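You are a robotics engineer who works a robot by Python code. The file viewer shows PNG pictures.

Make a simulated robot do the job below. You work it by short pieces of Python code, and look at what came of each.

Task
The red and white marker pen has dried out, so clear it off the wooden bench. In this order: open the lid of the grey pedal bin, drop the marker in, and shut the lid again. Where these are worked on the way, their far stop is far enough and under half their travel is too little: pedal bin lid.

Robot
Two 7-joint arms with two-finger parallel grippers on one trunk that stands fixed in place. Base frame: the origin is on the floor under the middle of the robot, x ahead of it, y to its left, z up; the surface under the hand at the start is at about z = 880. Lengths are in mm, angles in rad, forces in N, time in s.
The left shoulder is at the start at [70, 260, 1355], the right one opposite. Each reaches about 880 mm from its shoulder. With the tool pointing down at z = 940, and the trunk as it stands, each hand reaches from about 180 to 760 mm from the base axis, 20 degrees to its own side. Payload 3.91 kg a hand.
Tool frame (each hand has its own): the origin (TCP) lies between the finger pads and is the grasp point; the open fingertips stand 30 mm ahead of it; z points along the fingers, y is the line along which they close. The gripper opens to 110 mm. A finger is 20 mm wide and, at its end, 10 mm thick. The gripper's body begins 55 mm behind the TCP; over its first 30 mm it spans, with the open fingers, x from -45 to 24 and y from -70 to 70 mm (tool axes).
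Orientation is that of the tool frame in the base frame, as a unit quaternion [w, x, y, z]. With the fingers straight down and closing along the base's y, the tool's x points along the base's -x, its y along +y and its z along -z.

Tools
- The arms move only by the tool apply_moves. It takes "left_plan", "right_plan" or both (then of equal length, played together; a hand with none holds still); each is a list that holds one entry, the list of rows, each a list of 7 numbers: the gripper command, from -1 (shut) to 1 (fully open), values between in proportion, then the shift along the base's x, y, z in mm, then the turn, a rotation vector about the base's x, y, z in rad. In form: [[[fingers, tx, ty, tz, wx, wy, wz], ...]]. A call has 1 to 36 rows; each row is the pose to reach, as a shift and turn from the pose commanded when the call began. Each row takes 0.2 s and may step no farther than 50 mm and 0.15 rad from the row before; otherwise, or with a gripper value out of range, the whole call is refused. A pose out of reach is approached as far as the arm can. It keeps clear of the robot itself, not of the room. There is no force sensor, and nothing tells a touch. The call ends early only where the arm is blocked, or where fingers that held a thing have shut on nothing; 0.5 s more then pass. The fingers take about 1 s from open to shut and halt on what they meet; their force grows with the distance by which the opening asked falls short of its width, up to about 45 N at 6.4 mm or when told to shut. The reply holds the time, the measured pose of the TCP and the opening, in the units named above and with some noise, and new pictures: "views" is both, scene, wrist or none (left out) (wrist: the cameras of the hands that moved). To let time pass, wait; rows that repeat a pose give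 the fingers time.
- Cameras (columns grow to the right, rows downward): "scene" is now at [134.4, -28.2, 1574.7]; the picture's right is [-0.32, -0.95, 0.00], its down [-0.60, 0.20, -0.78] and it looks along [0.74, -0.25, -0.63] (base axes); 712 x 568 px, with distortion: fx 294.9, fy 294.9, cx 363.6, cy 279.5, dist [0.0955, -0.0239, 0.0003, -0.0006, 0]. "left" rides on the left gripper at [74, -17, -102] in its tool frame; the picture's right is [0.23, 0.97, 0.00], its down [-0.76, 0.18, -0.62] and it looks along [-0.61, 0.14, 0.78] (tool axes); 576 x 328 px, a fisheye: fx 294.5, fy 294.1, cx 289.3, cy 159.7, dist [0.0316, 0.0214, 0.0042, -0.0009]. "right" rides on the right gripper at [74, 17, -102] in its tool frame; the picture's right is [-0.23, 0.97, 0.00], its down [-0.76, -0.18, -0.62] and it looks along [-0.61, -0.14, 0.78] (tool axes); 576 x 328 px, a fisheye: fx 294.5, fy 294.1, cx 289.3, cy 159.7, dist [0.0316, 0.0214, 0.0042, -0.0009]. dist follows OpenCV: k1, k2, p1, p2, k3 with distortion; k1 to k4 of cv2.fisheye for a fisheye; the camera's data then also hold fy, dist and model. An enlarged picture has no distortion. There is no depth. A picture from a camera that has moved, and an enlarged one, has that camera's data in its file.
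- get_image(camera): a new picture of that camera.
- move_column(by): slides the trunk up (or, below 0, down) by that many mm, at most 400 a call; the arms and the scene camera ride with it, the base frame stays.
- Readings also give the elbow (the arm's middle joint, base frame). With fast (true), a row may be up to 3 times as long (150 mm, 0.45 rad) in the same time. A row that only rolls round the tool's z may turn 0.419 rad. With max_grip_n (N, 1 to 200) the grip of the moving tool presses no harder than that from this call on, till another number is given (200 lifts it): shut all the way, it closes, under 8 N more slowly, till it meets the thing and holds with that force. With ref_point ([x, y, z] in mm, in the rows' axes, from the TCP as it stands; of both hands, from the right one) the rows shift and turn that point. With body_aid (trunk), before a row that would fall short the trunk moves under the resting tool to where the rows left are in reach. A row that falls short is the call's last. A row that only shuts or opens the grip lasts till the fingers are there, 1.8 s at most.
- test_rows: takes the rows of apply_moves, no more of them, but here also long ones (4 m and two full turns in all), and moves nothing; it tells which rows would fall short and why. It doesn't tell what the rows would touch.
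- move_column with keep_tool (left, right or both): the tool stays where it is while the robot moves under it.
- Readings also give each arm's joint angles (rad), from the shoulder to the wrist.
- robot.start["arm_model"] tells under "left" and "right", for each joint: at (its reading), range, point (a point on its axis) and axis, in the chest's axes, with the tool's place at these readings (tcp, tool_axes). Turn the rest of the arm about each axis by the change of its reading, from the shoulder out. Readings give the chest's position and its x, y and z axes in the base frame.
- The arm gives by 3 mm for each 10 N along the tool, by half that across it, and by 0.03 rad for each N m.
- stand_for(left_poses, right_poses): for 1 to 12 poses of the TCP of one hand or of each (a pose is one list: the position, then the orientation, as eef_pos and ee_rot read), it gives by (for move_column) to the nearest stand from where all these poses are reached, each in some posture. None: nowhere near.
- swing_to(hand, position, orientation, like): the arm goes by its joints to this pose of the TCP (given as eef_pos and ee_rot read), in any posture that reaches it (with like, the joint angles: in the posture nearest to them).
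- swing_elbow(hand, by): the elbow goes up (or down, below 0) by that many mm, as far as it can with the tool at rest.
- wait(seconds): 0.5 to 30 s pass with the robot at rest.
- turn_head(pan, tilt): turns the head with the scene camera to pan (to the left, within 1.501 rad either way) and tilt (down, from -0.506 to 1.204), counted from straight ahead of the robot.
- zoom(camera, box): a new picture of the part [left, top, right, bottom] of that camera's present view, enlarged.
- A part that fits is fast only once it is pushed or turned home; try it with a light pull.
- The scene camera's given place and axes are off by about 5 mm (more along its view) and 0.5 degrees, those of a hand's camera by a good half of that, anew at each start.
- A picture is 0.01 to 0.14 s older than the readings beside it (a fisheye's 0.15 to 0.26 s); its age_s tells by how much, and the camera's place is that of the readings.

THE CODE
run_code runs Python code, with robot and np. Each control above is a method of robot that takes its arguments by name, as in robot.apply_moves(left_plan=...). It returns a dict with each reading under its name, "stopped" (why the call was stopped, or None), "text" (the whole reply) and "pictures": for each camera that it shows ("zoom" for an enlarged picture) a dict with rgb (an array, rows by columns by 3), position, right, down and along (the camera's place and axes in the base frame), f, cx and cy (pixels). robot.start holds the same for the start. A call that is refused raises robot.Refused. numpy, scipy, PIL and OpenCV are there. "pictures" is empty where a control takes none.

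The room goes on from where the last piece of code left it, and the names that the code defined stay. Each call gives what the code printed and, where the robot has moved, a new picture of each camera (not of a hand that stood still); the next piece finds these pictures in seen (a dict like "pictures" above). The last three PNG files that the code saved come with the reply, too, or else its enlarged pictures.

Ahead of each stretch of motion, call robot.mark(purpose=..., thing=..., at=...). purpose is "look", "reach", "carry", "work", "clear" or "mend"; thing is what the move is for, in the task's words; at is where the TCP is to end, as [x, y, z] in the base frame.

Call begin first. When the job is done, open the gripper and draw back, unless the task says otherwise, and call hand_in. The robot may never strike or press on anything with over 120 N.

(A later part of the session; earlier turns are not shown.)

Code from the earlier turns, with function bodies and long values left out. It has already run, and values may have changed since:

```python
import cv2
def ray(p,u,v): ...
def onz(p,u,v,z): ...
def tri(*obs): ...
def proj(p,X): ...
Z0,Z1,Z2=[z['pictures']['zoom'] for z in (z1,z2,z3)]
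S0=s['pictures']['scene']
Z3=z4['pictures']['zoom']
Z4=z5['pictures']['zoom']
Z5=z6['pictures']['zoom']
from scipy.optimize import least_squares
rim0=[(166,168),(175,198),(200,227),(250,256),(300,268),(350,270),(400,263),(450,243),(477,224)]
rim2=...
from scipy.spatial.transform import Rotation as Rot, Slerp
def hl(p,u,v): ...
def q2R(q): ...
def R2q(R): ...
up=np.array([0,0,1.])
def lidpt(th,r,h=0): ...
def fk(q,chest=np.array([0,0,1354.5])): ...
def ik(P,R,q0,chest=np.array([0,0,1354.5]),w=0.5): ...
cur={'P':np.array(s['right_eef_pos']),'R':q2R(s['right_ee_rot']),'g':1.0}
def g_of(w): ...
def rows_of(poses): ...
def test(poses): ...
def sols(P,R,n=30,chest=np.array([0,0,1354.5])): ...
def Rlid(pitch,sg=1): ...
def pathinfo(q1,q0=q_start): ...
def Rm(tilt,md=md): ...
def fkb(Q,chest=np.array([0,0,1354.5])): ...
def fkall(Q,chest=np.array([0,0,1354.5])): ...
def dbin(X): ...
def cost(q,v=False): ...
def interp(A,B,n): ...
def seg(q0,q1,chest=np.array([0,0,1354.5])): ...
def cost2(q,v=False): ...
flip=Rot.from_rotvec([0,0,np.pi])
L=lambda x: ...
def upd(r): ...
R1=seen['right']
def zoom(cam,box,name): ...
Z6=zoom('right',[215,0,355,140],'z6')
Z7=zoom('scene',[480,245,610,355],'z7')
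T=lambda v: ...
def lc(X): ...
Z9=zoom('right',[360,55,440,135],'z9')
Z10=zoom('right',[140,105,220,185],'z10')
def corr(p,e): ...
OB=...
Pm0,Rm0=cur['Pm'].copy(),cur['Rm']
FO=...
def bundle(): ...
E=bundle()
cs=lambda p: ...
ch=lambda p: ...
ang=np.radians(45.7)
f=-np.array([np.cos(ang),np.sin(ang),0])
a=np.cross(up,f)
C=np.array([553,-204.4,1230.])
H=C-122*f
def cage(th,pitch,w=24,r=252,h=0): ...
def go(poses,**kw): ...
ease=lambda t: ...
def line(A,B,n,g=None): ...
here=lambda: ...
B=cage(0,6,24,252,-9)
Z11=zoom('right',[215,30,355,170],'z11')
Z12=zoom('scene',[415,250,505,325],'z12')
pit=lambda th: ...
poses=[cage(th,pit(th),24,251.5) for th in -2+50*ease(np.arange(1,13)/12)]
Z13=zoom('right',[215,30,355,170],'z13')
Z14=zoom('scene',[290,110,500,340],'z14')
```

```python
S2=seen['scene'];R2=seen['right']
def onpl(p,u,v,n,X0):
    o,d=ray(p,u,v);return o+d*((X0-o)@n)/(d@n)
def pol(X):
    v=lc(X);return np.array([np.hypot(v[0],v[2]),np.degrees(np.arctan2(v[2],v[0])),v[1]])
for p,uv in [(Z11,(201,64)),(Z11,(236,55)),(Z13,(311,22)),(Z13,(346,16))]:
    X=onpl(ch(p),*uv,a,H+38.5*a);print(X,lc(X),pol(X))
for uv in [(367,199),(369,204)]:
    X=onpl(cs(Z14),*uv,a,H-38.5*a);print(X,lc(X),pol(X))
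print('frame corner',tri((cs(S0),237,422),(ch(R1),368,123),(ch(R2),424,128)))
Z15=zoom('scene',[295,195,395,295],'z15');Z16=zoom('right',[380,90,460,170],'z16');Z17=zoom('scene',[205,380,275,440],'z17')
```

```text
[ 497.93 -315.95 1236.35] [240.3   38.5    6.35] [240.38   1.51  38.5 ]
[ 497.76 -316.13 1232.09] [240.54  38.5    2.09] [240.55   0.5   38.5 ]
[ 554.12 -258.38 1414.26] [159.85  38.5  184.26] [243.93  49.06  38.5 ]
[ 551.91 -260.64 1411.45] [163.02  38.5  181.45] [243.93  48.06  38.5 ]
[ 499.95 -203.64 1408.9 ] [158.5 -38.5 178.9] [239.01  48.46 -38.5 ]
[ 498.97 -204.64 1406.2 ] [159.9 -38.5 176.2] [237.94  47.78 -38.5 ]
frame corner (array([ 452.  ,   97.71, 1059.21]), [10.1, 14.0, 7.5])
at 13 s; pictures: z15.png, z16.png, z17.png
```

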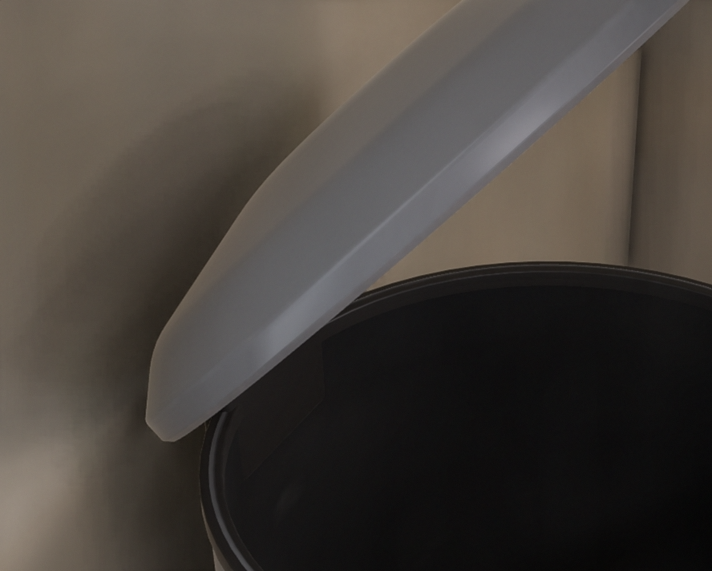

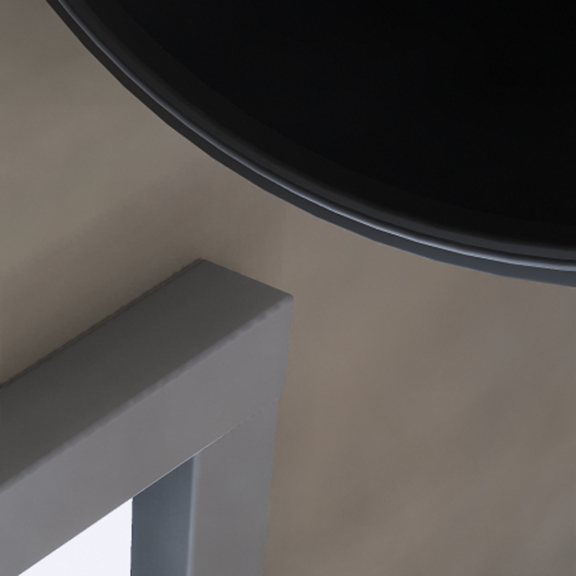

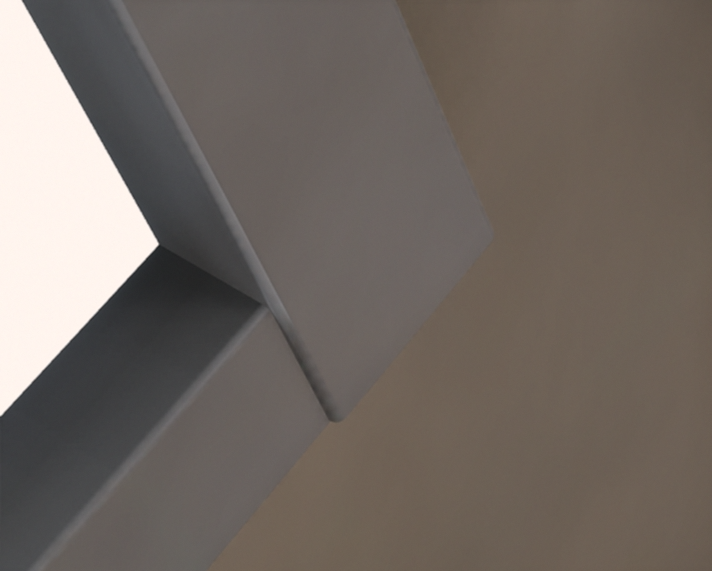

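```python
X,e=tri((cs(Z17),494,235),(ch(R1),368.5,124),(ch(Z16),293,296));print(X,e,lc(X))
W=onz(ch(Z16),202,258,X[2]);print(W,lc(W));W=onpl(ch(Z16),202,258,a,X);print(W,lc(W))
o1,d1=hl(cs(Z15),635,150);o2,d2=hl(ch(Z2),79,560)
t=np.linalg.solve(np.stack([d1,-d2],1),o2-o1);Xc=np.r_[o1+t[0]*d1,1230];print('room corner',Xc,lc(Xc))
# dome outline in lid coordinates (mid plane)
for uv in [(375,154),(355,160),(295,193),(250,231),(200,277),(183,296)]:
    X=onpl(cs(Z14),*uv,a,H);v=lc(X);t=np.radians(47.6);print(uv,v[0]*np.cos(t)+v[2]*np.sin(t),-v[0]*np.sin(t)+v[2]*np.cos(t))
for uv in [(375,154),(355,160),(295,193),(250,231),(200,277),(183,296)]:
    o,d=ray(cs(Z14),*uv);print(d@(-f*np.sin(t)+up*np.cos(t)))
```

```text
[ 452.15   66.82 1078.49] [0.6, 2.9, 2.5] [  -1.67 -261.6  -151.51]
[ 474.06   92.09 1078.49] [ -35.06 -263.57 -151.51]
[ 474.18   89.39 1080.87] [ -33.21 -261.6  -149.13]
room corner [1007.35 -432.52 1230.  ] [-32.06 484.5    0.  ]
(375, 154) 240.72923381913876 19.066521703915996
(355, 160) 228.3007955412583 24.569505645362952
(295, 193) 181.0348957894295 35.54282541302662
(250, 231) 133.7077617777868 38.49022153754716
(200, 277) 70.57682613740866 40.30085571981802
(183, 296) 44.18958646597345 39.18066561368481
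0.002204746157571358
0.013578757670894321
0.0345867960794864
0.03835386460715496
0.03882548870098078
0.035758661932222734
at 13 s; pictures: none, as the robot has not moved
```

```python
def rimimg():
    p=robot.zoom(camera='scene',box=[385,265,455,325])['pictures']['zoom'];return cv2.GaussianBlur(cv2.cvtColor(p['rgb'],cv2.COLOR_RGB2GRAY).astype(np.float32),(0,0),1.5),p
ref,pref=rimimg()
def binshift():
    im,p=rimimg();t=ref[130:470,150:600];m=cv2.matchTemplate(im,t,cv2.TM_CCOEFF_NORMED);_,mx,_,loc=cv2.minMaxLoc(m)
    return (np.array(loc)-[150,130])*540/p['f'],round(mx,3)
print(binshift())
pit=lambda th:np.interp(th,[0,48,66,86],[6,32.4,42,51])
rad=lambda th:np.interp(th,[0,48,66,86],[251.5,251.5,255,256.5])
robot.mark(purpose='work',thing='pedal bin lid',at=L(cage(66,pit(66),24,rad(66))[1]))
r=go([cage(th,pit(th),24,rad(th)) for th in (50,54,58,61.5,64,66)]);print(binshift())
Z18=zoom('right',[215,20,355,160],'z18');Z19=zoom('scene',[280,80,490,330],'z19')
```

```text
(array([0., 0.]), 1.0)
t 14.8 P [ 555.  -200.5 1491.2] w 23.8 q [-0.43  2.45  0.87  1.82 -0.56  0.49  0.67] elbow [214.8, -484.0, 1625.8] chest [   0.1    0.3 1354.4] stopped None
err [-0.81  1.02 -0.75] [ 0.11 -0.09 -0.06]
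(array([0.58, 0.19]), 0.999)
at 15 s; pictures: scene, right, z18.png, z19.png
```

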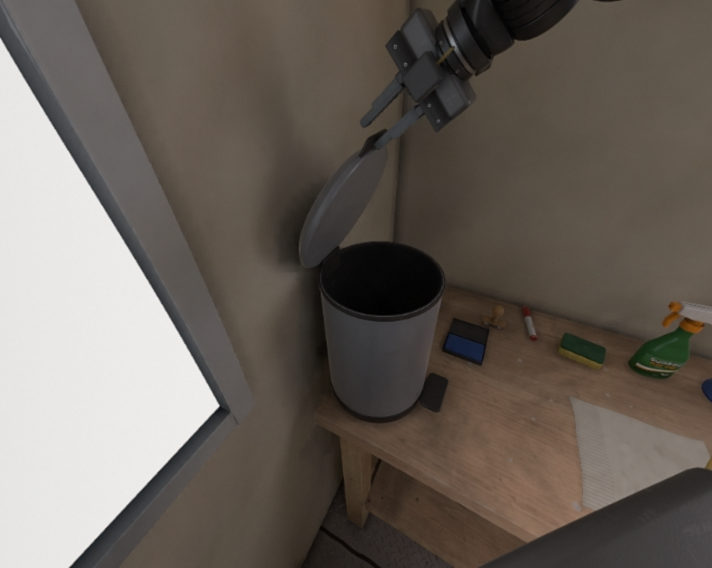

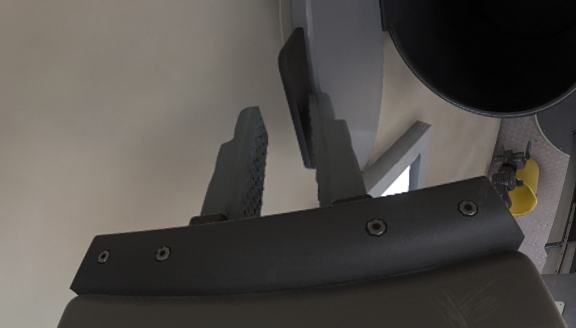

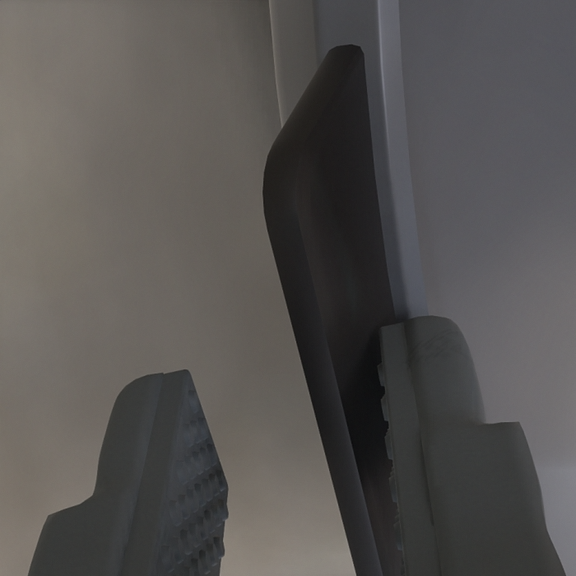

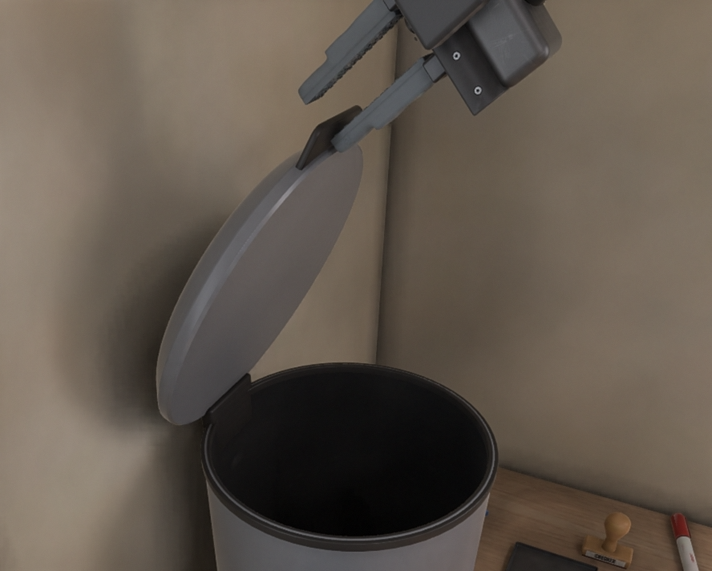

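```python
obs=[]
for p,uv in [(Z11,(236,55)),(Z13,(346,16)),(Z18,(361,46))]:
    X=onpl(ch(p),*uv,a,H+38.5*a);print(X,lc(X),pol(X));obs.append(lc(X)[[0,2]])
for p,uv in [(Z12,(174,386)),(Z14,(369,204)),(Z19,(301,169))]:
    X=onpl(cs(p),*uv,a,H-38.5*a);print(X,lc(X),pol(X))
print(pol(T([0,12,30])))
Z20=zoom('scene',[350,110,420,170],'z20');Z21=zoom('scene',[300,230,370,290],'z21')
```

```text
[ 497.76 -316.13 1232.09] [240.54  38.5    2.09] [240.55   0.5   38.5 ]
[ 551.91 -260.64 1411.45] [163.02  38.5  181.45] [243.93  48.06  38.5 ]
[ 597.82 -213.6  1451.22] [ 97.28  38.5  221.22] [241.66  66.26  38.5 ]
[ 444.53 -260.42 1230.29] [237.85 -38.5    0.29] [237.85   0.07 -38.5 ]
[ 498.97 -204.64 1406.2 ] [159.9 -38.5 176.2] [237.94  47.78 -38.5 ]
[ 541.62 -160.94 1448.88] [ 98.84 -38.5  218.88] [240.16  65.7  -38.5 ]
[254.25  65.99  -1.28]
at 15 s; pictures: z20.png, z21.png
```

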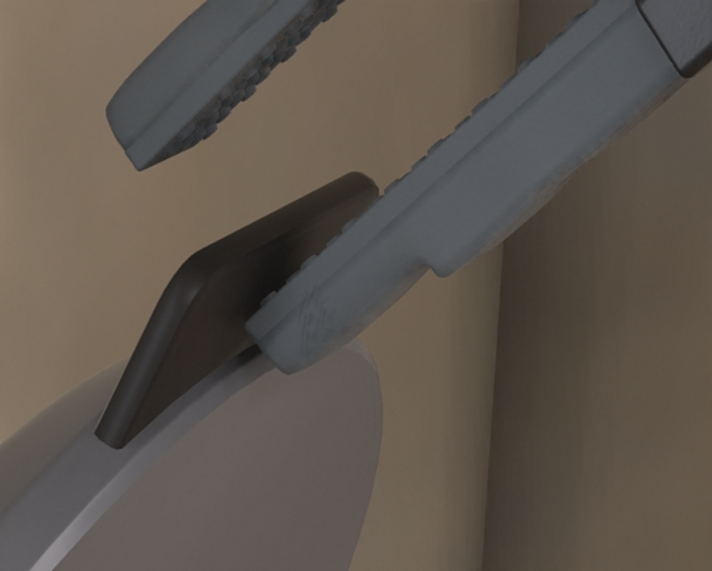

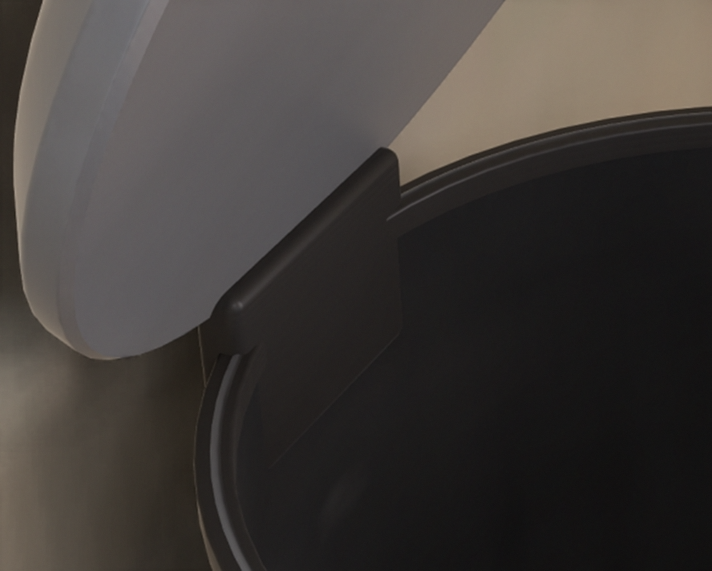

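```python
rad=lambda th:np.interp(th,[0,48,66,86],[251.5,251.5,255,257.5])
test([cage(th,pit(th),24,rad(th)) for th in (70,75,80,85)])
robot.mark(purpose='work',thing='pedal bin lid',at=L(cage(82,pit(82),24,rad(82))[1]))
th0=66
for th1 in (70.3,74.2,78,81.7):
    r=go([cage(th,pit(th),24,rad(th)) for th in ((th0+th1)/2,th1)]);th0=th1
    t=np.radians(th1);lag=(cur['P']-cur['Pm'])@(-f*np.sin(t)+up*np.cos(t));sh,mx=binshift();print(th1,'lag',lag,sh,mx)
    if lag>2.5 or np.linalg.norm(sh)>1.6 or r['stopped'] or abs(r['right_grip_width']-24)>1.5: break
Z18=zoom('right',[215,20,355,160],'z18');Z19=zoom('scene',[260,70,490,330],'z19')
```

```text
right hand would fall short: row 3, 4 (row 3: joint 2 at its end (1 is at the shoulder); short by 12.0 mm and 0.017 rad; another posture of the arm reaches the last pose; with body_aid the robot looks for a place from which the rows are in reach)
t 15.8 P [ 569.  -188.4 1500. ] w 23.8 q [-0.45  2.52  0.87  1.74 -0.57  0.55  0.67] elbow [227.3, -459.4, 1634.7] chest [  -0.1   -0.  1354.4] stopped None
err [ 0.23 -0.16 -0.04] [ 0.18 -0.06  0.13]
70.3 lag -0.028609711465288006 [0.58 0.  ] 0.999
t 16.7 P [ 580.9 -175.2 1506.7] w 23.8 q [-0.52  2.56  0.98  1.65 -0.68  0.58  0.63] elbow [247.7, -446.3, 1633.8] chest [   0.3    0.1 1354.3] stopped None
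err [0.02 0.63 0.5 ] [0.01 0.12 0.07]
74.2 lag -0.5821325771218596 [0.77 0.19] 0.999
t 17.8 P [ 588.4 -166.2 1510. ] w 23.8 q [-0.74  2.56  1.41  1.52 -1.1   0.49  0.44] elbow [300.5, -446.5, 1594.2] chest [  -1.4   -0.2 1356.4] stopped None
err [-4.55 -2.74 -1.1 ] [ 0.6  -0.31  0.13]
78 lag 5.250741587384076 [-0.38  0.  ] 0.999
at 18 s; pictures: scene, right, z18.png, z19.png
```

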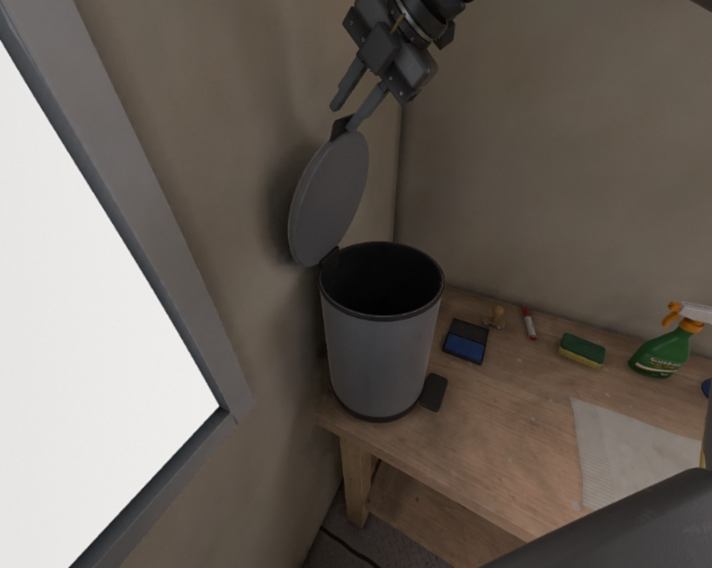

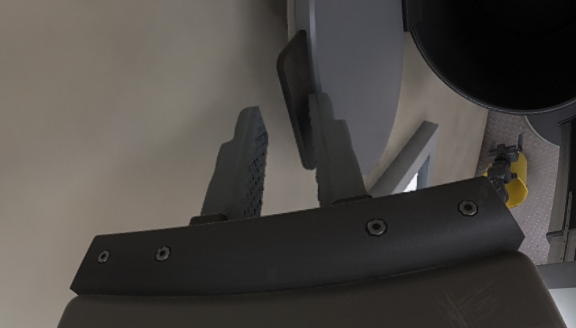

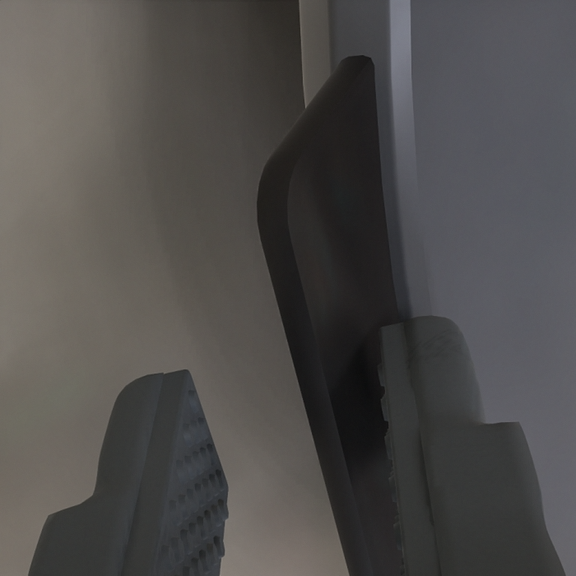

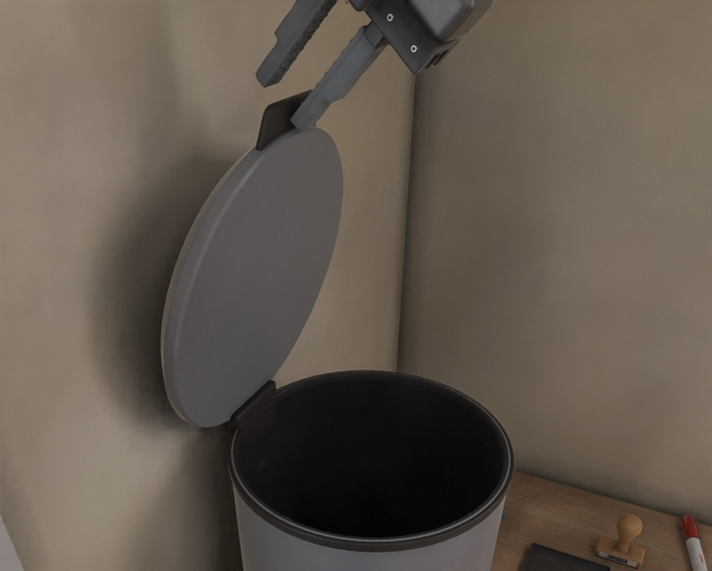

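```python
print(r['text'])
print(pol(T([0,12,30])))
X=onpl(ch(Z18),372,57,a,H+38.5*a);print(pol(X))
X=onpl(cs(Z19),261,150,a,H-38.5*a);print(pol(X))
p,R_,_=fk(cur['q'],cur['chest']);print('fk',p)
test([here()])
for pi in (47,42,38,34):
    print(pi);test([cage(th,np.interp(th,[78,82],[pit(78),pi]),24,rad(th)) for th in (80,82,85)])
```

```text
clock: 17.8
left_eef_pos: [68.9, 273.5, 480.2]
left_ee_rot: [0.046, 0.108, 0.993, 0.003]
left_grip_width: 109.8
left_joint angles: [-0.215, 0.061, -0.201, 0.426, 0.0, -0.113, -0.005]
left_elbow: [19.0, 277.3, 977.7]
right_eef_pos: [588.4, -166.2, 1510.0]
right_ee_rot: [-0.342, 0.861, -0.35, 0.137]
right_grip_width: 23.8
right_joint angles: [-0.745, 2.559, 1.405, 1.518, -1.098, 0.49, 0.436]
right_elbow: [300.5, -446.5, 1594.2]
right hand out of reach, approached as far as the arm can: row 2 (row 2: joint 2 at its end (1 is at the shoulder); short by 3.0 mm and 0.0 rad)
right joints allow a turn about the tool's z of: [2.618, -3.491]
trunk travel left (down, up): [-865.0, 75.0]
chest position: [-1.4, -0.2, 1356.4]
chest axes: [[1.0, -0.0001, 0.0008], [0.0001, 1.0, 0.0002], [-0.0008, -0.0002, 1.0]]
head pan, tilt: [-0.323, 0.682]
[256.6   76.91  -1.48]
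[245.8   77.38  38.5 ]
[240.59  77.   -38.5 ]
fk [ 589.39 -165.84 1511.97]
every row is in reach
47
right hand would fall short: row 1, 2, 3 (row 1: joint 2 at its end (1 is at the shoulder); short by 8.0 mm and 0.0 rad; another posture of the arm reaches the last pose; with body_aid the robot looks for a place from which the rows are in reach)
42
every row is in reach
38
every row is in reach
34
every row is in reach
at 18 s; pictures: scene
```

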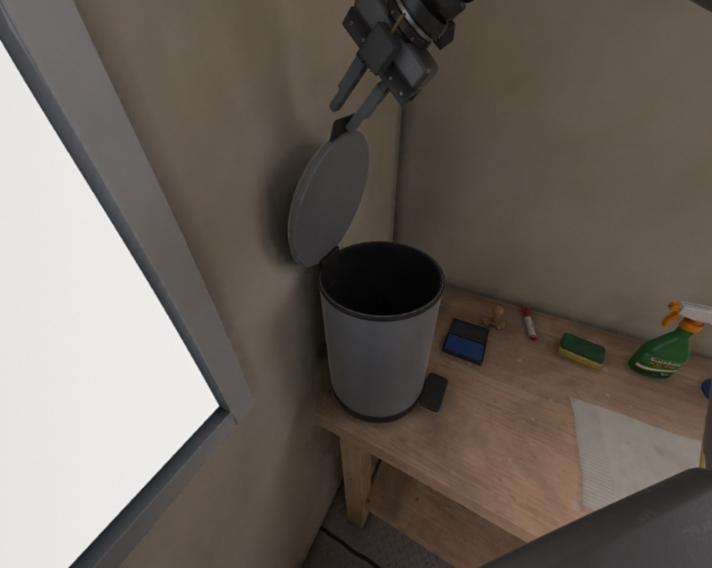

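```python
cur['P']=cur['Pm'].copy();cur['R']=Rlid(pit(78))
def go(poses,**kw):
    r=robot.apply_moves(right_plan=[rows_of(poses)],**kw);upd(r)
    cur['g'],cur['P'],cur['R']=poses[-1][0],np.array(poses[-1][1]),poses[-1][2]
    print('err',cur['Pm']-cur['P'],np.degrees((cur['Rm']*cur['R'].inv()).as_rotvec()))
    if r['stopped'] or 'out of reach' in r['text']: print(r['text']);r['bad']=True
    else: r['bad']=False
    return r
pit=lambda th:np.interp(th,[77,81,85],[47,41,40])
rad=lambda th:np.interp(th,[77,81,85],[256.6,258.5,259.5])
robot.mark(purpose='work',thing='pedal bin lid',at=L(cage(84.5,pit(84.5),24,rad(84.5))[1]))
th0=77
for th1 in (81,84.5):
    r=go([cage(th,pit(th),24,rad(th)) for th in ((th0+th1)/2,th1)]);th0=th1
    t=np.radians(th1);lag=(cur['P']-cur['Pm'])@(-f*np.sin(t)+up*np.cos(t));sh,mx=binshift();print(th1,'lag',lag,sh,mx,pol(T([0,12,30])))
    if lag>2.5 or np.linalg.norm(sh)>2 or r['bad'] or abs(r['right_grip_width']-24)>1.5: break
Z18=zoom('right',[215,20,355,160],'z18');Z19=zoom('scene',[250,70,490,330],'z19')
```

```text
t 18.6 P [ 602.4 -155.1 1514.2] w 23.8 q [-0.79  2.52  1.44  1.57 -1.    0.4   0.48] elbow [301.8, -452.4, 1585.4] chest [   0.2    0.2 1355.2] stopped None
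err [2.75 1.5  0.14] [ 0.14 -0.3   0.03]
81 lag -2.977985588511032 [0.38 0.19] 0.999 [258.25  81.7    0.97]
t 19.4 P [ 611.3 -146.7 1517.1] w 24.4 q [-0.79  2.55  1.44  1.53 -0.98  0.39  0.47] elbow [307.5, -443.3, 1585.3] chest [   0.5   -1.9 1355.5] stopped None
err [ 1.08 -0.94  0.41] [ 0.05 -0.13 -0.08]
84.5 lag -0.11770028693571714 [2.69 1.15] 0.998 [259.8   84.54   1.48]
at 20 s; pictures: scene, right, z18.png, z19.png
```

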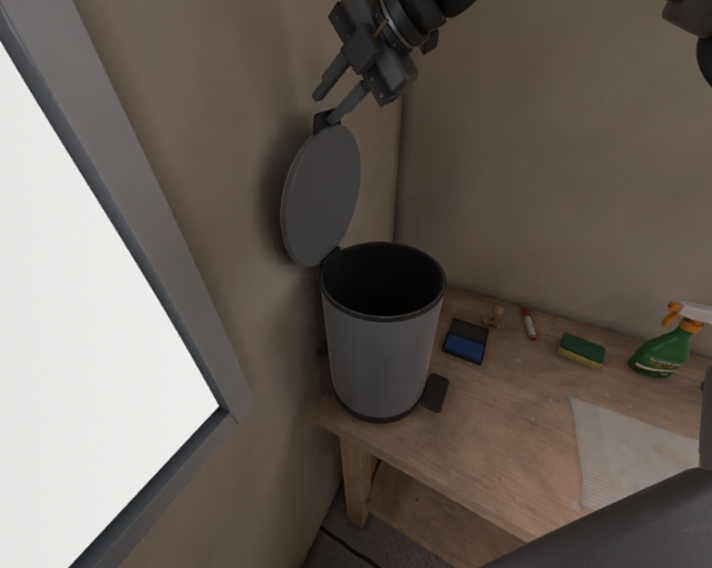

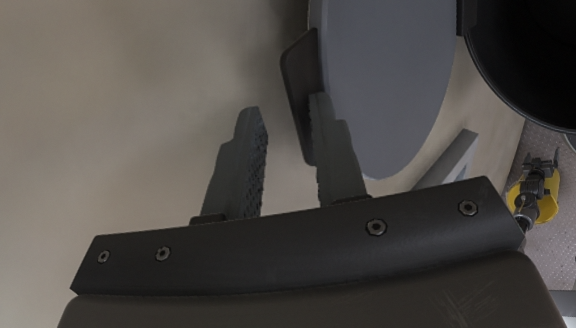

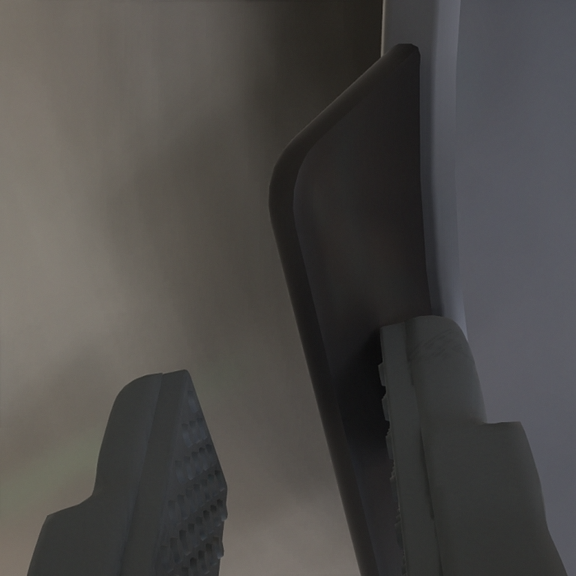

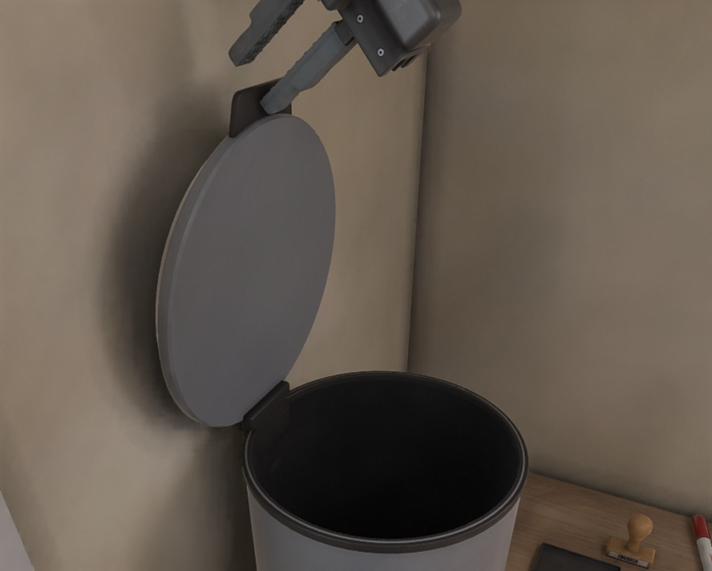

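```python
print(r['text'])
S3=seen['scene'];print({k:v for k,v in S3.items() if k!='rgb'})
def shift(A,B,box,k=6):
    g=lambda p:cv2.resize(cv2.cvtColor(p['rgb'],cv2.COLOR_RGB2GRAY).astype(np.float32),None,fx=k,fy=k,interpolation=cv2.INTER_CUBIC)
    a_,b_=g(A),g(B);l,t,rr,bb=[v*k for v in box];m=8*k
    M=cv2.matchTemplate(b_[t-m:bb+m,l-m:rr+m],a_[t:bb,l:rr],cv2.TM_CCOEFF_NORMED);_,mx,_,loc=cv2.minMaxLoc(M);return (np.array(loc)-m)/k,round(mx,3)
BOX={'pedal':[420,372,452,414],'base':[345,400,415,428],'rim':[340,316,420,326],'pad':[440,318,492,366],'sponge':[555,330,608,370],'frame':[205,390,260,430],'leg':[335,480,380,535]}
for k,b_ in BOX.items(): print(k,shift(S0,S3,b_))
```

```text
clock: 19.4
left_eef_pos: [69.1, 273.4, 480.3]
left_ee_rot: [0.046, 0.108, 0.993, 0.004]
left_grip_width: 109.8
left_joint angles: [-0.215, 0.061, -0.201, 0.426, 0.0, -0.113, -0.005]
left_elbow: [20.6, 279.1, 980.4]
right_eef_pos: [611.3, -146.7, 1517.1]
right_ee_rot: [-0.391, 0.839, -0.342, 0.16]
right_grip_width: 24.4
right_joint angles: [-0.794, 2.552, 1.435, 1.531, -0.984, 0.391, 0.475]
right_elbow: [307.5, -443.3, 1585.3]
right joints allow a turn about the tool's z of: [2.618, -3.491]
trunk travel left (down, up): [-865.0, 75.0]
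chest position: [0.5, -1.9, 1355.5]
chest axes: [[1.0, -0.0004, 0.0004], [0.0004, 1.0, 0.0005], [-0.0004, -0.0005, 1.0]]
head pan, tilt: [-0.323, 0.682]
{'position': array([ 133.7,  -29. , 1574.8]), 'right': array([-0.32, -0.95, -0.  ]), 'down': array([-0.6 ,  0.2 , -0.78]), 'along': array([ 0.74, -0.25, -0.63]), 'f': 294.9, 'cx': 363.6, 'cy': 279.5, 'fy': 294.9, 'dist': array([ 0.1 , -0.02,  0.  , -0.  ,  0.  ]), 'model': 'radial', 'age_s': 0.088}
pedal (array([1.17, 0.5 ]), 0.997)
base (array([1.  , 0.67]), 0.995)
rim (array([1.33, 0.5 ]), 0.968)
pad (array([-0.33,  0.  ]), 0.996)
sponge (array([-0.33, -0.17]), 0.996)
frame (array([-0.33,  0.  ]), 0.999)
leg (array([0., 0.]), 0.994)
at 20 s; pictures: none, as the robot has not moved
```

```python
Z22=zoom('scene',[290,215,490,435],'z22')
def shiftz(A,B,box,m=14):
    g=lambda p:cv2.GaussianBlur(cv2.cvtColor(p['rgb'],cv2.COLOR_RGB2GRAY).astype(np.float32),(0,0),1)
    a_,b_=g(A),g(B);l,t,rr,bb=box
    M=cv2.matchTemplate(b_[t-m:bb+m,l-m:rr+m],a_[t:bb,l:rr],cv2.TM_CCOEFF_NORMED);_,mx,_,(x,y)=cv2.minMaxLoc(M)
    sub=lambda u,v,w:0.5*(u-w)/(u-2*v+w)
    try: return np.array([x+sub(*M[y,x-1:x+2])-m,y+sub(*M[y-1:y+2,x])-m]),round(mx,3)
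    except Exception: return np.array([x-m,y-m]),round(mx,3)
ZB={'pedal':([430,408,515,518],770),'base':([215,480,440,550],790),'pad':([490,265,620,395],960),'stamp':([592,232,660,304],1030),'corner':([152,490,190,555],790),'bodyL':([170,280,205,330],640),'bodyR':([455,290,490,340],620)}
for k,(b_,d) in ZB.items():
    sh,mx=shiftz(Z0,Z22,b_);print(k,sh,sh*d/Z0['f'],mx)
X=onpl(ch(Z18),419,47,a,H+38.5*a);print(pol(X),lc(X))
X=onpl(cs(Z19),234,138,a,H-38.5*a);print(pol(X),lc(X))
Z23=zoom('scene',[265,150,365,280],'z23');Z24=zoom('scene',[295,70,375,145],'z24')
```

```text
pedal [2.94 1.19] [2.9  1.18] 0.998
base [2.46 1.62] [2.49 1.65] 0.995
pad [-0.76 -0.16] [-0.94 -0.2 ] 0.998
stamp [-0.66 -0.31] [-0.87 -0.41] 0.992
corner [-0.84 -0.23] [-0.85 -0.23] 0.983
bodyL [ 2.02 -4.25] [ 1.66 -3.48] 0.999
bodyR [  5.95 -12.8 ] [  4.73 -10.18] 0.983
[242.4   84.85  38.5 ] [ 21.74  38.5  241.42]
[240.2   83.65 -38.5 ] [ 26.57 -38.5  238.72]
at 20 s; pictures: z22.png, z23.png, z24.png
```

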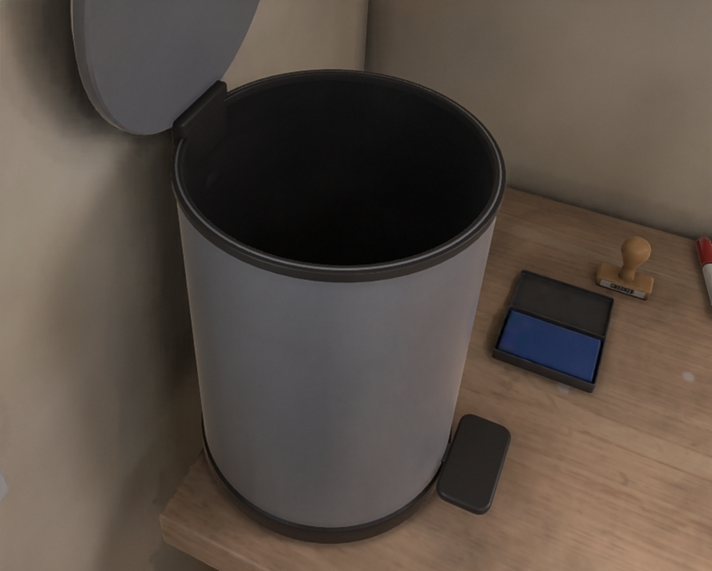

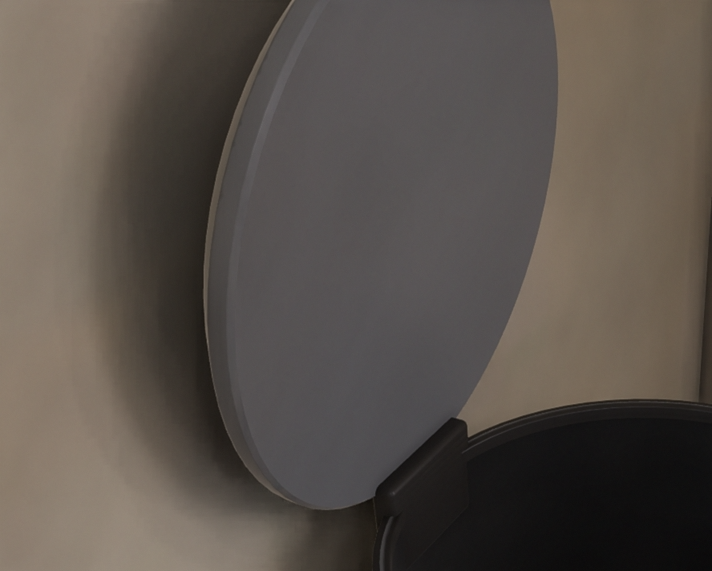

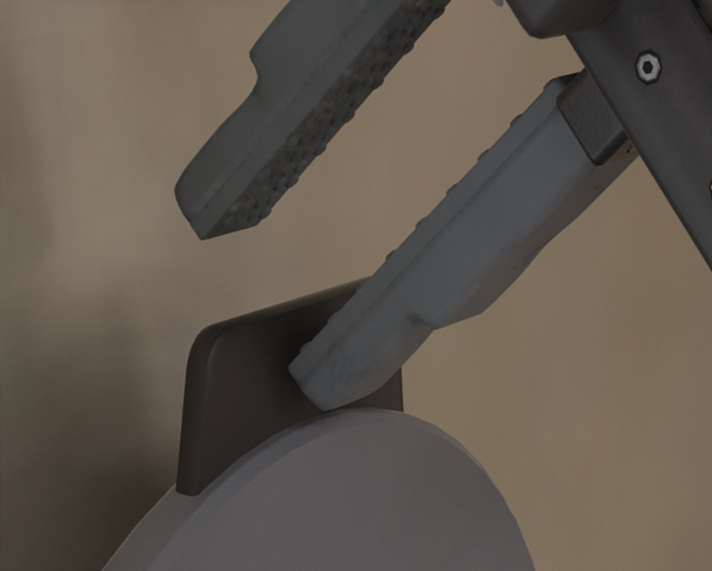

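```python
mk1=onz(ch(Z3),249,283,879);mk2=onz(ch(Z3),231,416,879);print(mk1,mk2,np.linalg.norm(mk2-mk1))
md=(mk2-mk1)/np.linalg.norm(mk2-mk1);MC=(mk1+mk2)/2;print(md,MC)
cur['P']=cur['P']+np.array([2.3,1.6,0.2])   # the commanded pose lay this much beyond my estimate
def Rmk(tilt): return Rm(tilt,md)*flip
from scipy.interpolate import CubicSpline
from scipy.spatial.transform import RotationSpline
def curve(keys,n,w=250,e=ease):
    d=[0]
    for A,B in zip(keys,keys[1:]): d.append(d[-1]+np.hypot(np.linalg.norm(B[1]-A[1]),w*(B[2]*A[2].inv()).magnitude()))
    d=np.array(d);sp=CubicSpline(d,[k[1] for k in keys],bc_type='natural');rs=RotationSpline(d,Rot.concatenate([k[2] for k in keys]))
    out=[(float(np.interp(u,d,[k[0] for k in keys])),sp(u),rs(u)) for u in d[-1]*e(np.arange(1,n+1)/n)]
    al=[keys[0]]+out
    print('max step',max(np.linalg.norm(B[1]-A[1]) for A,B in zip(al,al[1:])),max((B[2]*A[2].inv()).magnitude() for A,B in zip(al,al[1:])))
    return out
def trap(t,k=0.18):
    t=np.asarray(t,float);v=1/(1-k)
    return np.where(t<k,v*t*t/(2*k),np.where(t>1-k,1-v*(1-t)**2/(2*k),v*(t-k/2)))
for tilt in (28,35):
    R=Rmk(tilt);G=(g_of(45),MC-R.apply([0,0,27]),R);PG=(g_of(45),G[1]-R.apply([0,0,80]),R)
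    K0=cage(81,40,24,259)
    print(tilt,'straight',G[1]);test([K0]+interp(K0,PG,6)+[G])
    sl=Slerp([0,1],Rot.concatenate([K0[2],R]))
    for via,u in [([470,-400,1290],0.3),([440,-380,1280],0.15)]:
        V=(g_of(45),np.array(via,float),sl(u));print(via);test([K0]+curve([K0,V,PG],20,e=trap)+[G])
```

```text
[ 528.77 -685.68  879.  ] [ 652.33 -761.16  879.  ] 144.7951911098167
[ 0.85 -0.52  0.  ] [ 590.55 -723.42  879.  ]
28 straight [ 579.73 -716.81  902.84]
right hand would fall short: row 7, 8 (row 7: joint 1 at its end (1 is at the shoulder); short by 44.0 mm and 0.052 rad; another posture of the arm reaches the last pose; with body_aid the robot looks for a place from which the rows are in reach)
[470, -400, 1290]
max step 51.122974632292824 0.07887444754781417
right hand would fall short: row 19, 20, 21, 22 (row 19: joint 1 at its end (1 is at the shoulder); short by 8.0 mm and 0.017 rad; another posture of the arm reaches the last pose; with body_aid the robot looks for a place from which the rows are in reach)
[440, -380, 1280]
max step 54.09272421529885 0.09885470599410033
right hand would fall short: row 19, 20, 21, 22 (row 19: joint 1 at its end (1 is at the shoulder); short by 7.0 mm and 0.017 rad; another posture of the arm reaches the last pose; with body_aid the robot looks for a place from which the rows are in reach)
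35 straight [ 577.33 -715.35  901.12]
right hand would fall short: row 7, 8 (row 7: joint 1 at its end (1 is at the shoulder); short by 41.0 mm and 0.052 rad; another posture of the arm reaches the last pose; with body_aid the robot looks for a place from which the rows are in reach)
[470, -400, 1290]
max step 51.18760135419946 0.08287547168038278
right hand would fall short: row 19, 20, 21, 22 (row 19: joint 1 at its end (1 is at the shoulder); short by 6.0 mm and 0.017 rad; another posture of the arm reaches the last pose; with body_aid the robot looks for a place from which the rows are in reach)
[440, -380, 1280]
max step 54.21545677300727 0.1038106325826901
every row is in reach
at 20 s; pictures: scene
```

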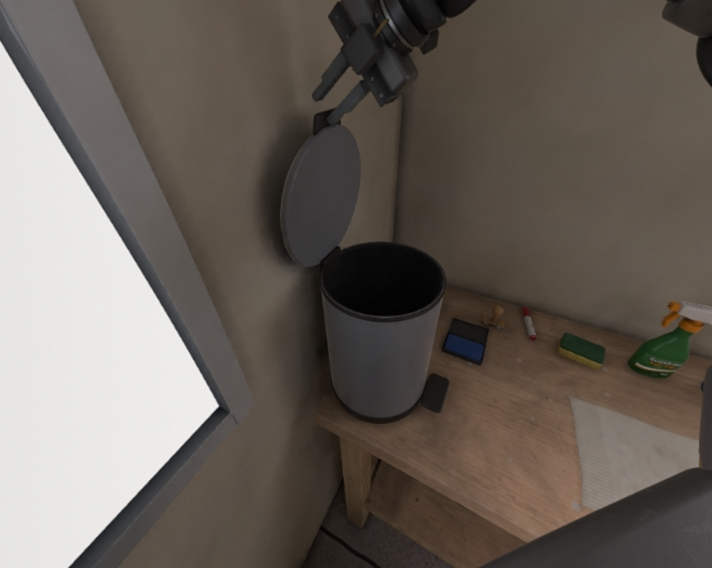

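```python
def tst(poses):
    t=robot.test_rows(right_plan=[rows_of(poses)])['text'];return t[:150]
import io,contextlib
def qcurve(*A,**k):
    with contextlib.redirect_stdout(io.StringIO()): return curve(*A,**k)
def Ryaw(pitch,yaw): return Rot.from_rotvec([0,0,np.radians(yaw)])*Rlid(pitch)
tilt=33
R=Rmk(tilt);G=(g_of(45),MC-R.apply([0,0,27]),R);PG=(g_of(45),G[1]-R.apply([0,0,80]),R)
G2=(G[0],G[1]+[8,-5,-10],Rmk(27))
def Rz_(z):
    z=np.array(z,float);z/=np.linalg.norm(z);x=md-(md@z)*z;x/=np.linalg.norm(x);return Rot.from_matrix(np.stack([x,np.cross(z,x),z],1))
for via in ([490,-450,1200],[460,-450,1170],[440,-480,1100],[470,-550,1050],[430,-550,1050]):
    for z in ([0.7,0.5,-0.45],[0.75,0.2,-0.6],[0.6,0.1,-0.8],[0.8,-0.1,-0.6]):
        V=(g_of(45),np.array(via,float),Rz_(z));print(via,z,tst([K0]+qcurve([K0,V,PG],22,e=trap)+[G,G2]))
S=seg(cur['q'],ik(PG[1],PG[2],np.array([0.6,1.0,-0.6,1.2,-0.5,-0.5,-1.6]))[0]);print(S)
```

```text
[490, -450, 1200] [0.7, 0.5, -0.45] every row is in reach
[490, -450, 1200] [0.75, 0.2, -0.6] every row is in reach
[490, -450, 1200] [0.6, 0.1, -0.8] right hand would fall short: row 21, 22, 23, 24, 25 (row 21: joint 1 at its end (1 is at the shoulder); short by 13.0 mm and 0.017 rad; another postur
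[490, -450, 1200] [0.8, -0.1, -0.6] right hand would fall short: row 21, 22, 23, 24, 25 (row 21: joint 1 at its end (1 is at the shoulder); short by 13.0 mm and 0.017 rad; another postur
[460, -450, 1170] [0.7, 0.5, -0.45] every row is in reach
[460, -450, 1170] [0.75, 0.2, -0.6] every row is in reach
[460, -450, 1170] [0.6, 0.1, -0.8] right hand would fall short: row 21, 22, 23, 24, 25 (row 21: joint 1 at its end (1 is at the shoulder); short by 12.0 mm and 0.017 rad; another postur
[460, -450, 1170] [0.8, -0.1, -0.6] right hand would fall short: row 11, 12 (row 11: joint 2, 4 at its end (1 is at the shoulder); short by 33.0 mm and 0.052 rad; another posture of the 
[440, -480, 1100] [0.7, 0.5, -0.45] every row is in reach
[440, -480, 1100] [0.75, 0.2, -0.6] every row is in reach
[440, -480, 1100] [0.6, 0.1, -0.8] every row is in reach
[440, -480, 1100] [0.8, -0.1, -0.6] right hand would fall short: row 9, 10, 11, 12, 13, 14 (row 9: joint 4 at its end (1 is at the shoulder); short by 19.0 mm and 0.035 rad; another post
[470, -550, 1050] [0.7, 0.5, -0.45] every row is in reach
[470, -550, 1050] [0.75, 0.2, -0.6] every row is in reach
[470, -550, 1050] [0.6, 0.1, -0.8] every row is in reach
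[470, -550, 1050] [0.8, -0.1, -0.6] every row is in reach
[430, -550, 1050] [0.7, 0.5, -0.45] every row is in reach
[430, -550, 1050] [0.75, 0.2, -0.6] every row is in reach
[430, -550, 1050] [0.6, 0.1, -0.8] every row is in reach
[430, -550, 1050] [0.8, -0.1, -0.6] right hand would fall short: row 9, 10, 11, 12, 13 (row 9: joint 4 at its end (1 is at the shoulder); short by 17.0 mm and 0.017 rad; another posture 
{'dev': np.float64(350.59465856086695), 'sink': np.float64(0.0), 'ln': np.float64(1160.5739177831838), 'turn': np.float64(1.9137981634028847), 'ce': np.float64(303.1726020251659), 'ct': np.float64(256.8028898927439), 'body': 400, 'P': array([ 540.82, -693.04,  968.74]), 'z': array([ 0.46, -0.28, -0.84]), 'E': array([ 180.9 , -599.06, 1224.26])}
at 20 s; pictures: scene
```

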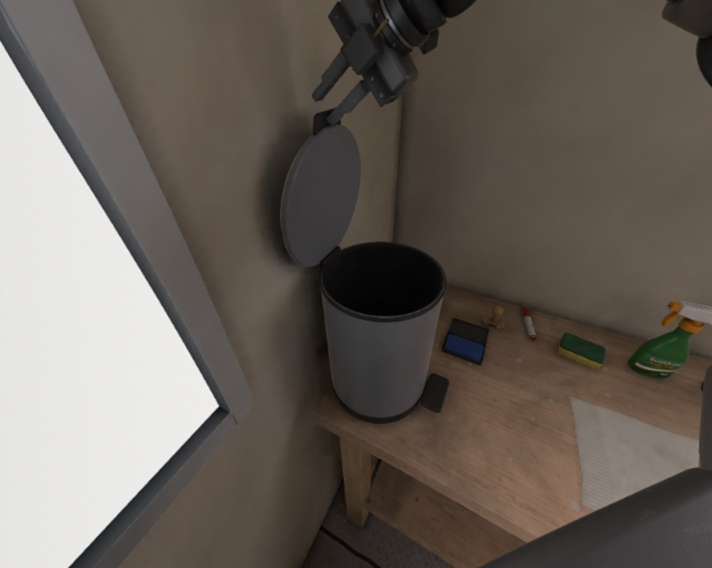

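```python
K0=cage(81.5,40,24,259)
robot.mark(purpose='clear',thing='pedal bin lid',at=L(K0[1]))
r=go(interp(here(),K0,2))
Z25=zoom('scene',[295,70,375,145],'z25');Z26=zoom('right',[215,20,355,160],'z26');Z27=zoom('scene',[290,215,490,435],'z27')
for k,(b_,d) in ZB.items():
    sh,mx=shiftz(Z0,Z27,b_);print(k,sh,sh*d/Z0['f'],mx)
```

```text
t 20.5 P [ 600.2 -155.8 1514.8] w 23.9 q [-0.78  2.51  1.44  1.59 -0.98  0.38  0.49] elbow [301.3, -463.4, 1580.5] chest [   0.7   -0.5 1355.4] stopped None
err [-0.61 -0.39  0.17] [-0.02 -0.27  0.08]
pedal [3.77 1.36] [3.72 1.34] 0.997
base [3.34 1.82] [3.39 1.85] 0.997
pad [-0.06  0.1 ] [-0.07  0.12] 0.999
stamp [ 0.02 -0.  ] [ 0.03 -0.01] 0.998
corner [-0.36  0.16] [-0.37  0.16] 0.991
bodyL [ 3.   -2.03] [ 2.46 -1.67] 0.999
bodyR [  7.04 -12.77] [  5.59 -10.16] 0.98
at 21 s; pictures: scene, right, z25.png, z26.png, z27.png
```

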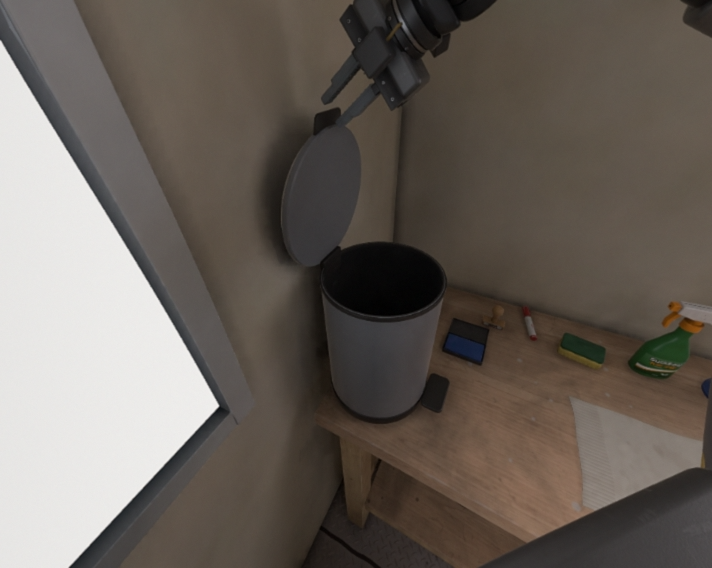

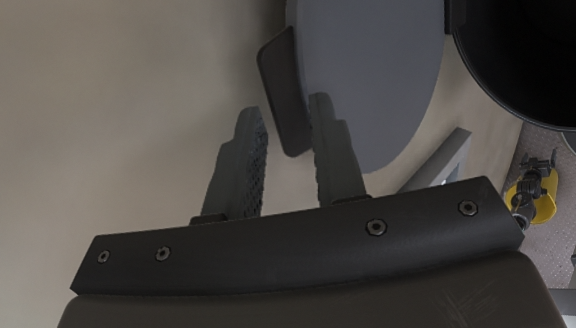

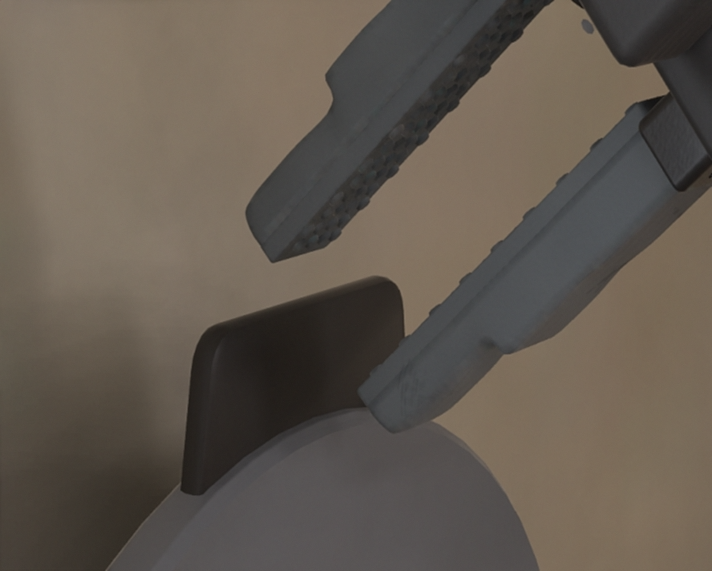

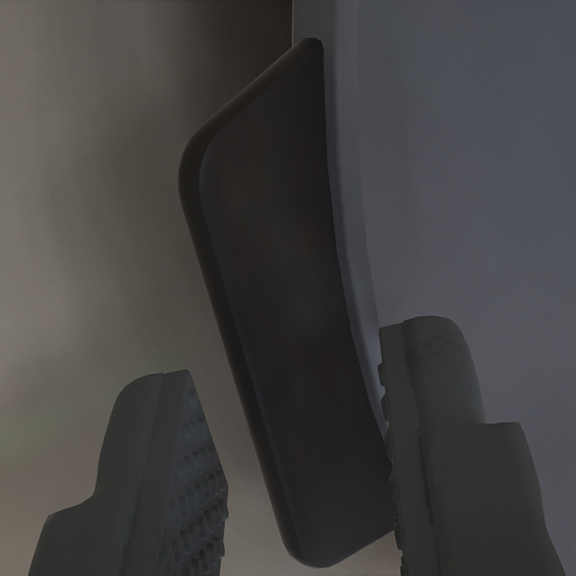

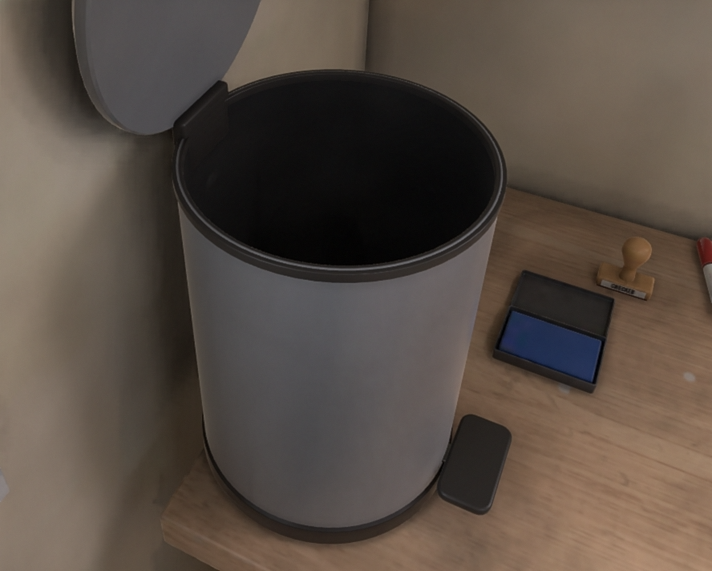

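```python
K1=(g_of(24),cur['P']+55*f+[0,0,-8],cur['R'])
V=(g_of(48),np.array([478,-470,1180.]),Rz_([0.72,0.42,-0.55]))
PG=(g_of(48),G[1]-R.apply([0,0,85]),R)
poses=curve([here(),K1,V,PG],26,e=trap)
Pp=np.array([p[1] for p in poses]);tips=np.array([p[1]+p[2].apply([0,0,30]) for p in poses])
print(np.array([lc(x) for x in tips[:6]]));print(dbin(tips).min(),tips[:,2].min())
t=tst(poses+[G,G2]);print(t)
if t.startswith('every'):
    robot.mark(purpose='reach',thing='red and white marker pen',at=L(PG[1]))
    r=go(poses)
    Z28=zoom('right',[170,0,400,210],'z28');Z29=zoom('scene',[470,270,600,380],'z29')
```

```text
max step 45.29585527648132 0.11548680421337268
[[ 35.05  -0.07 264.89]
 [ 48.47  -0.25 263.45]
 [ 70.49  -0.31 260.39]
 [ 99.83   0.71 253.39]
 [133.93   4.35 238.9 ]
 [166.22  10.86 217.68]]
43.95134731332959 947.7709865715248
every row is in reach
t 26.9 P [ 539.7 -693.9  973.1] w 47.0 q [ 0.5   1.14 -0.48  1.22 -0.87 -0.52 -1.46] elbow [176.7, -599.0, 1218.3] chest [  -0.5    0.1 1355.7] stopped None
err [ 1.21 -2.28  0.17] [ 0.1  -0.21  0.24]
at 27 s; pictures: scene, right, z28.png, z29.png
```

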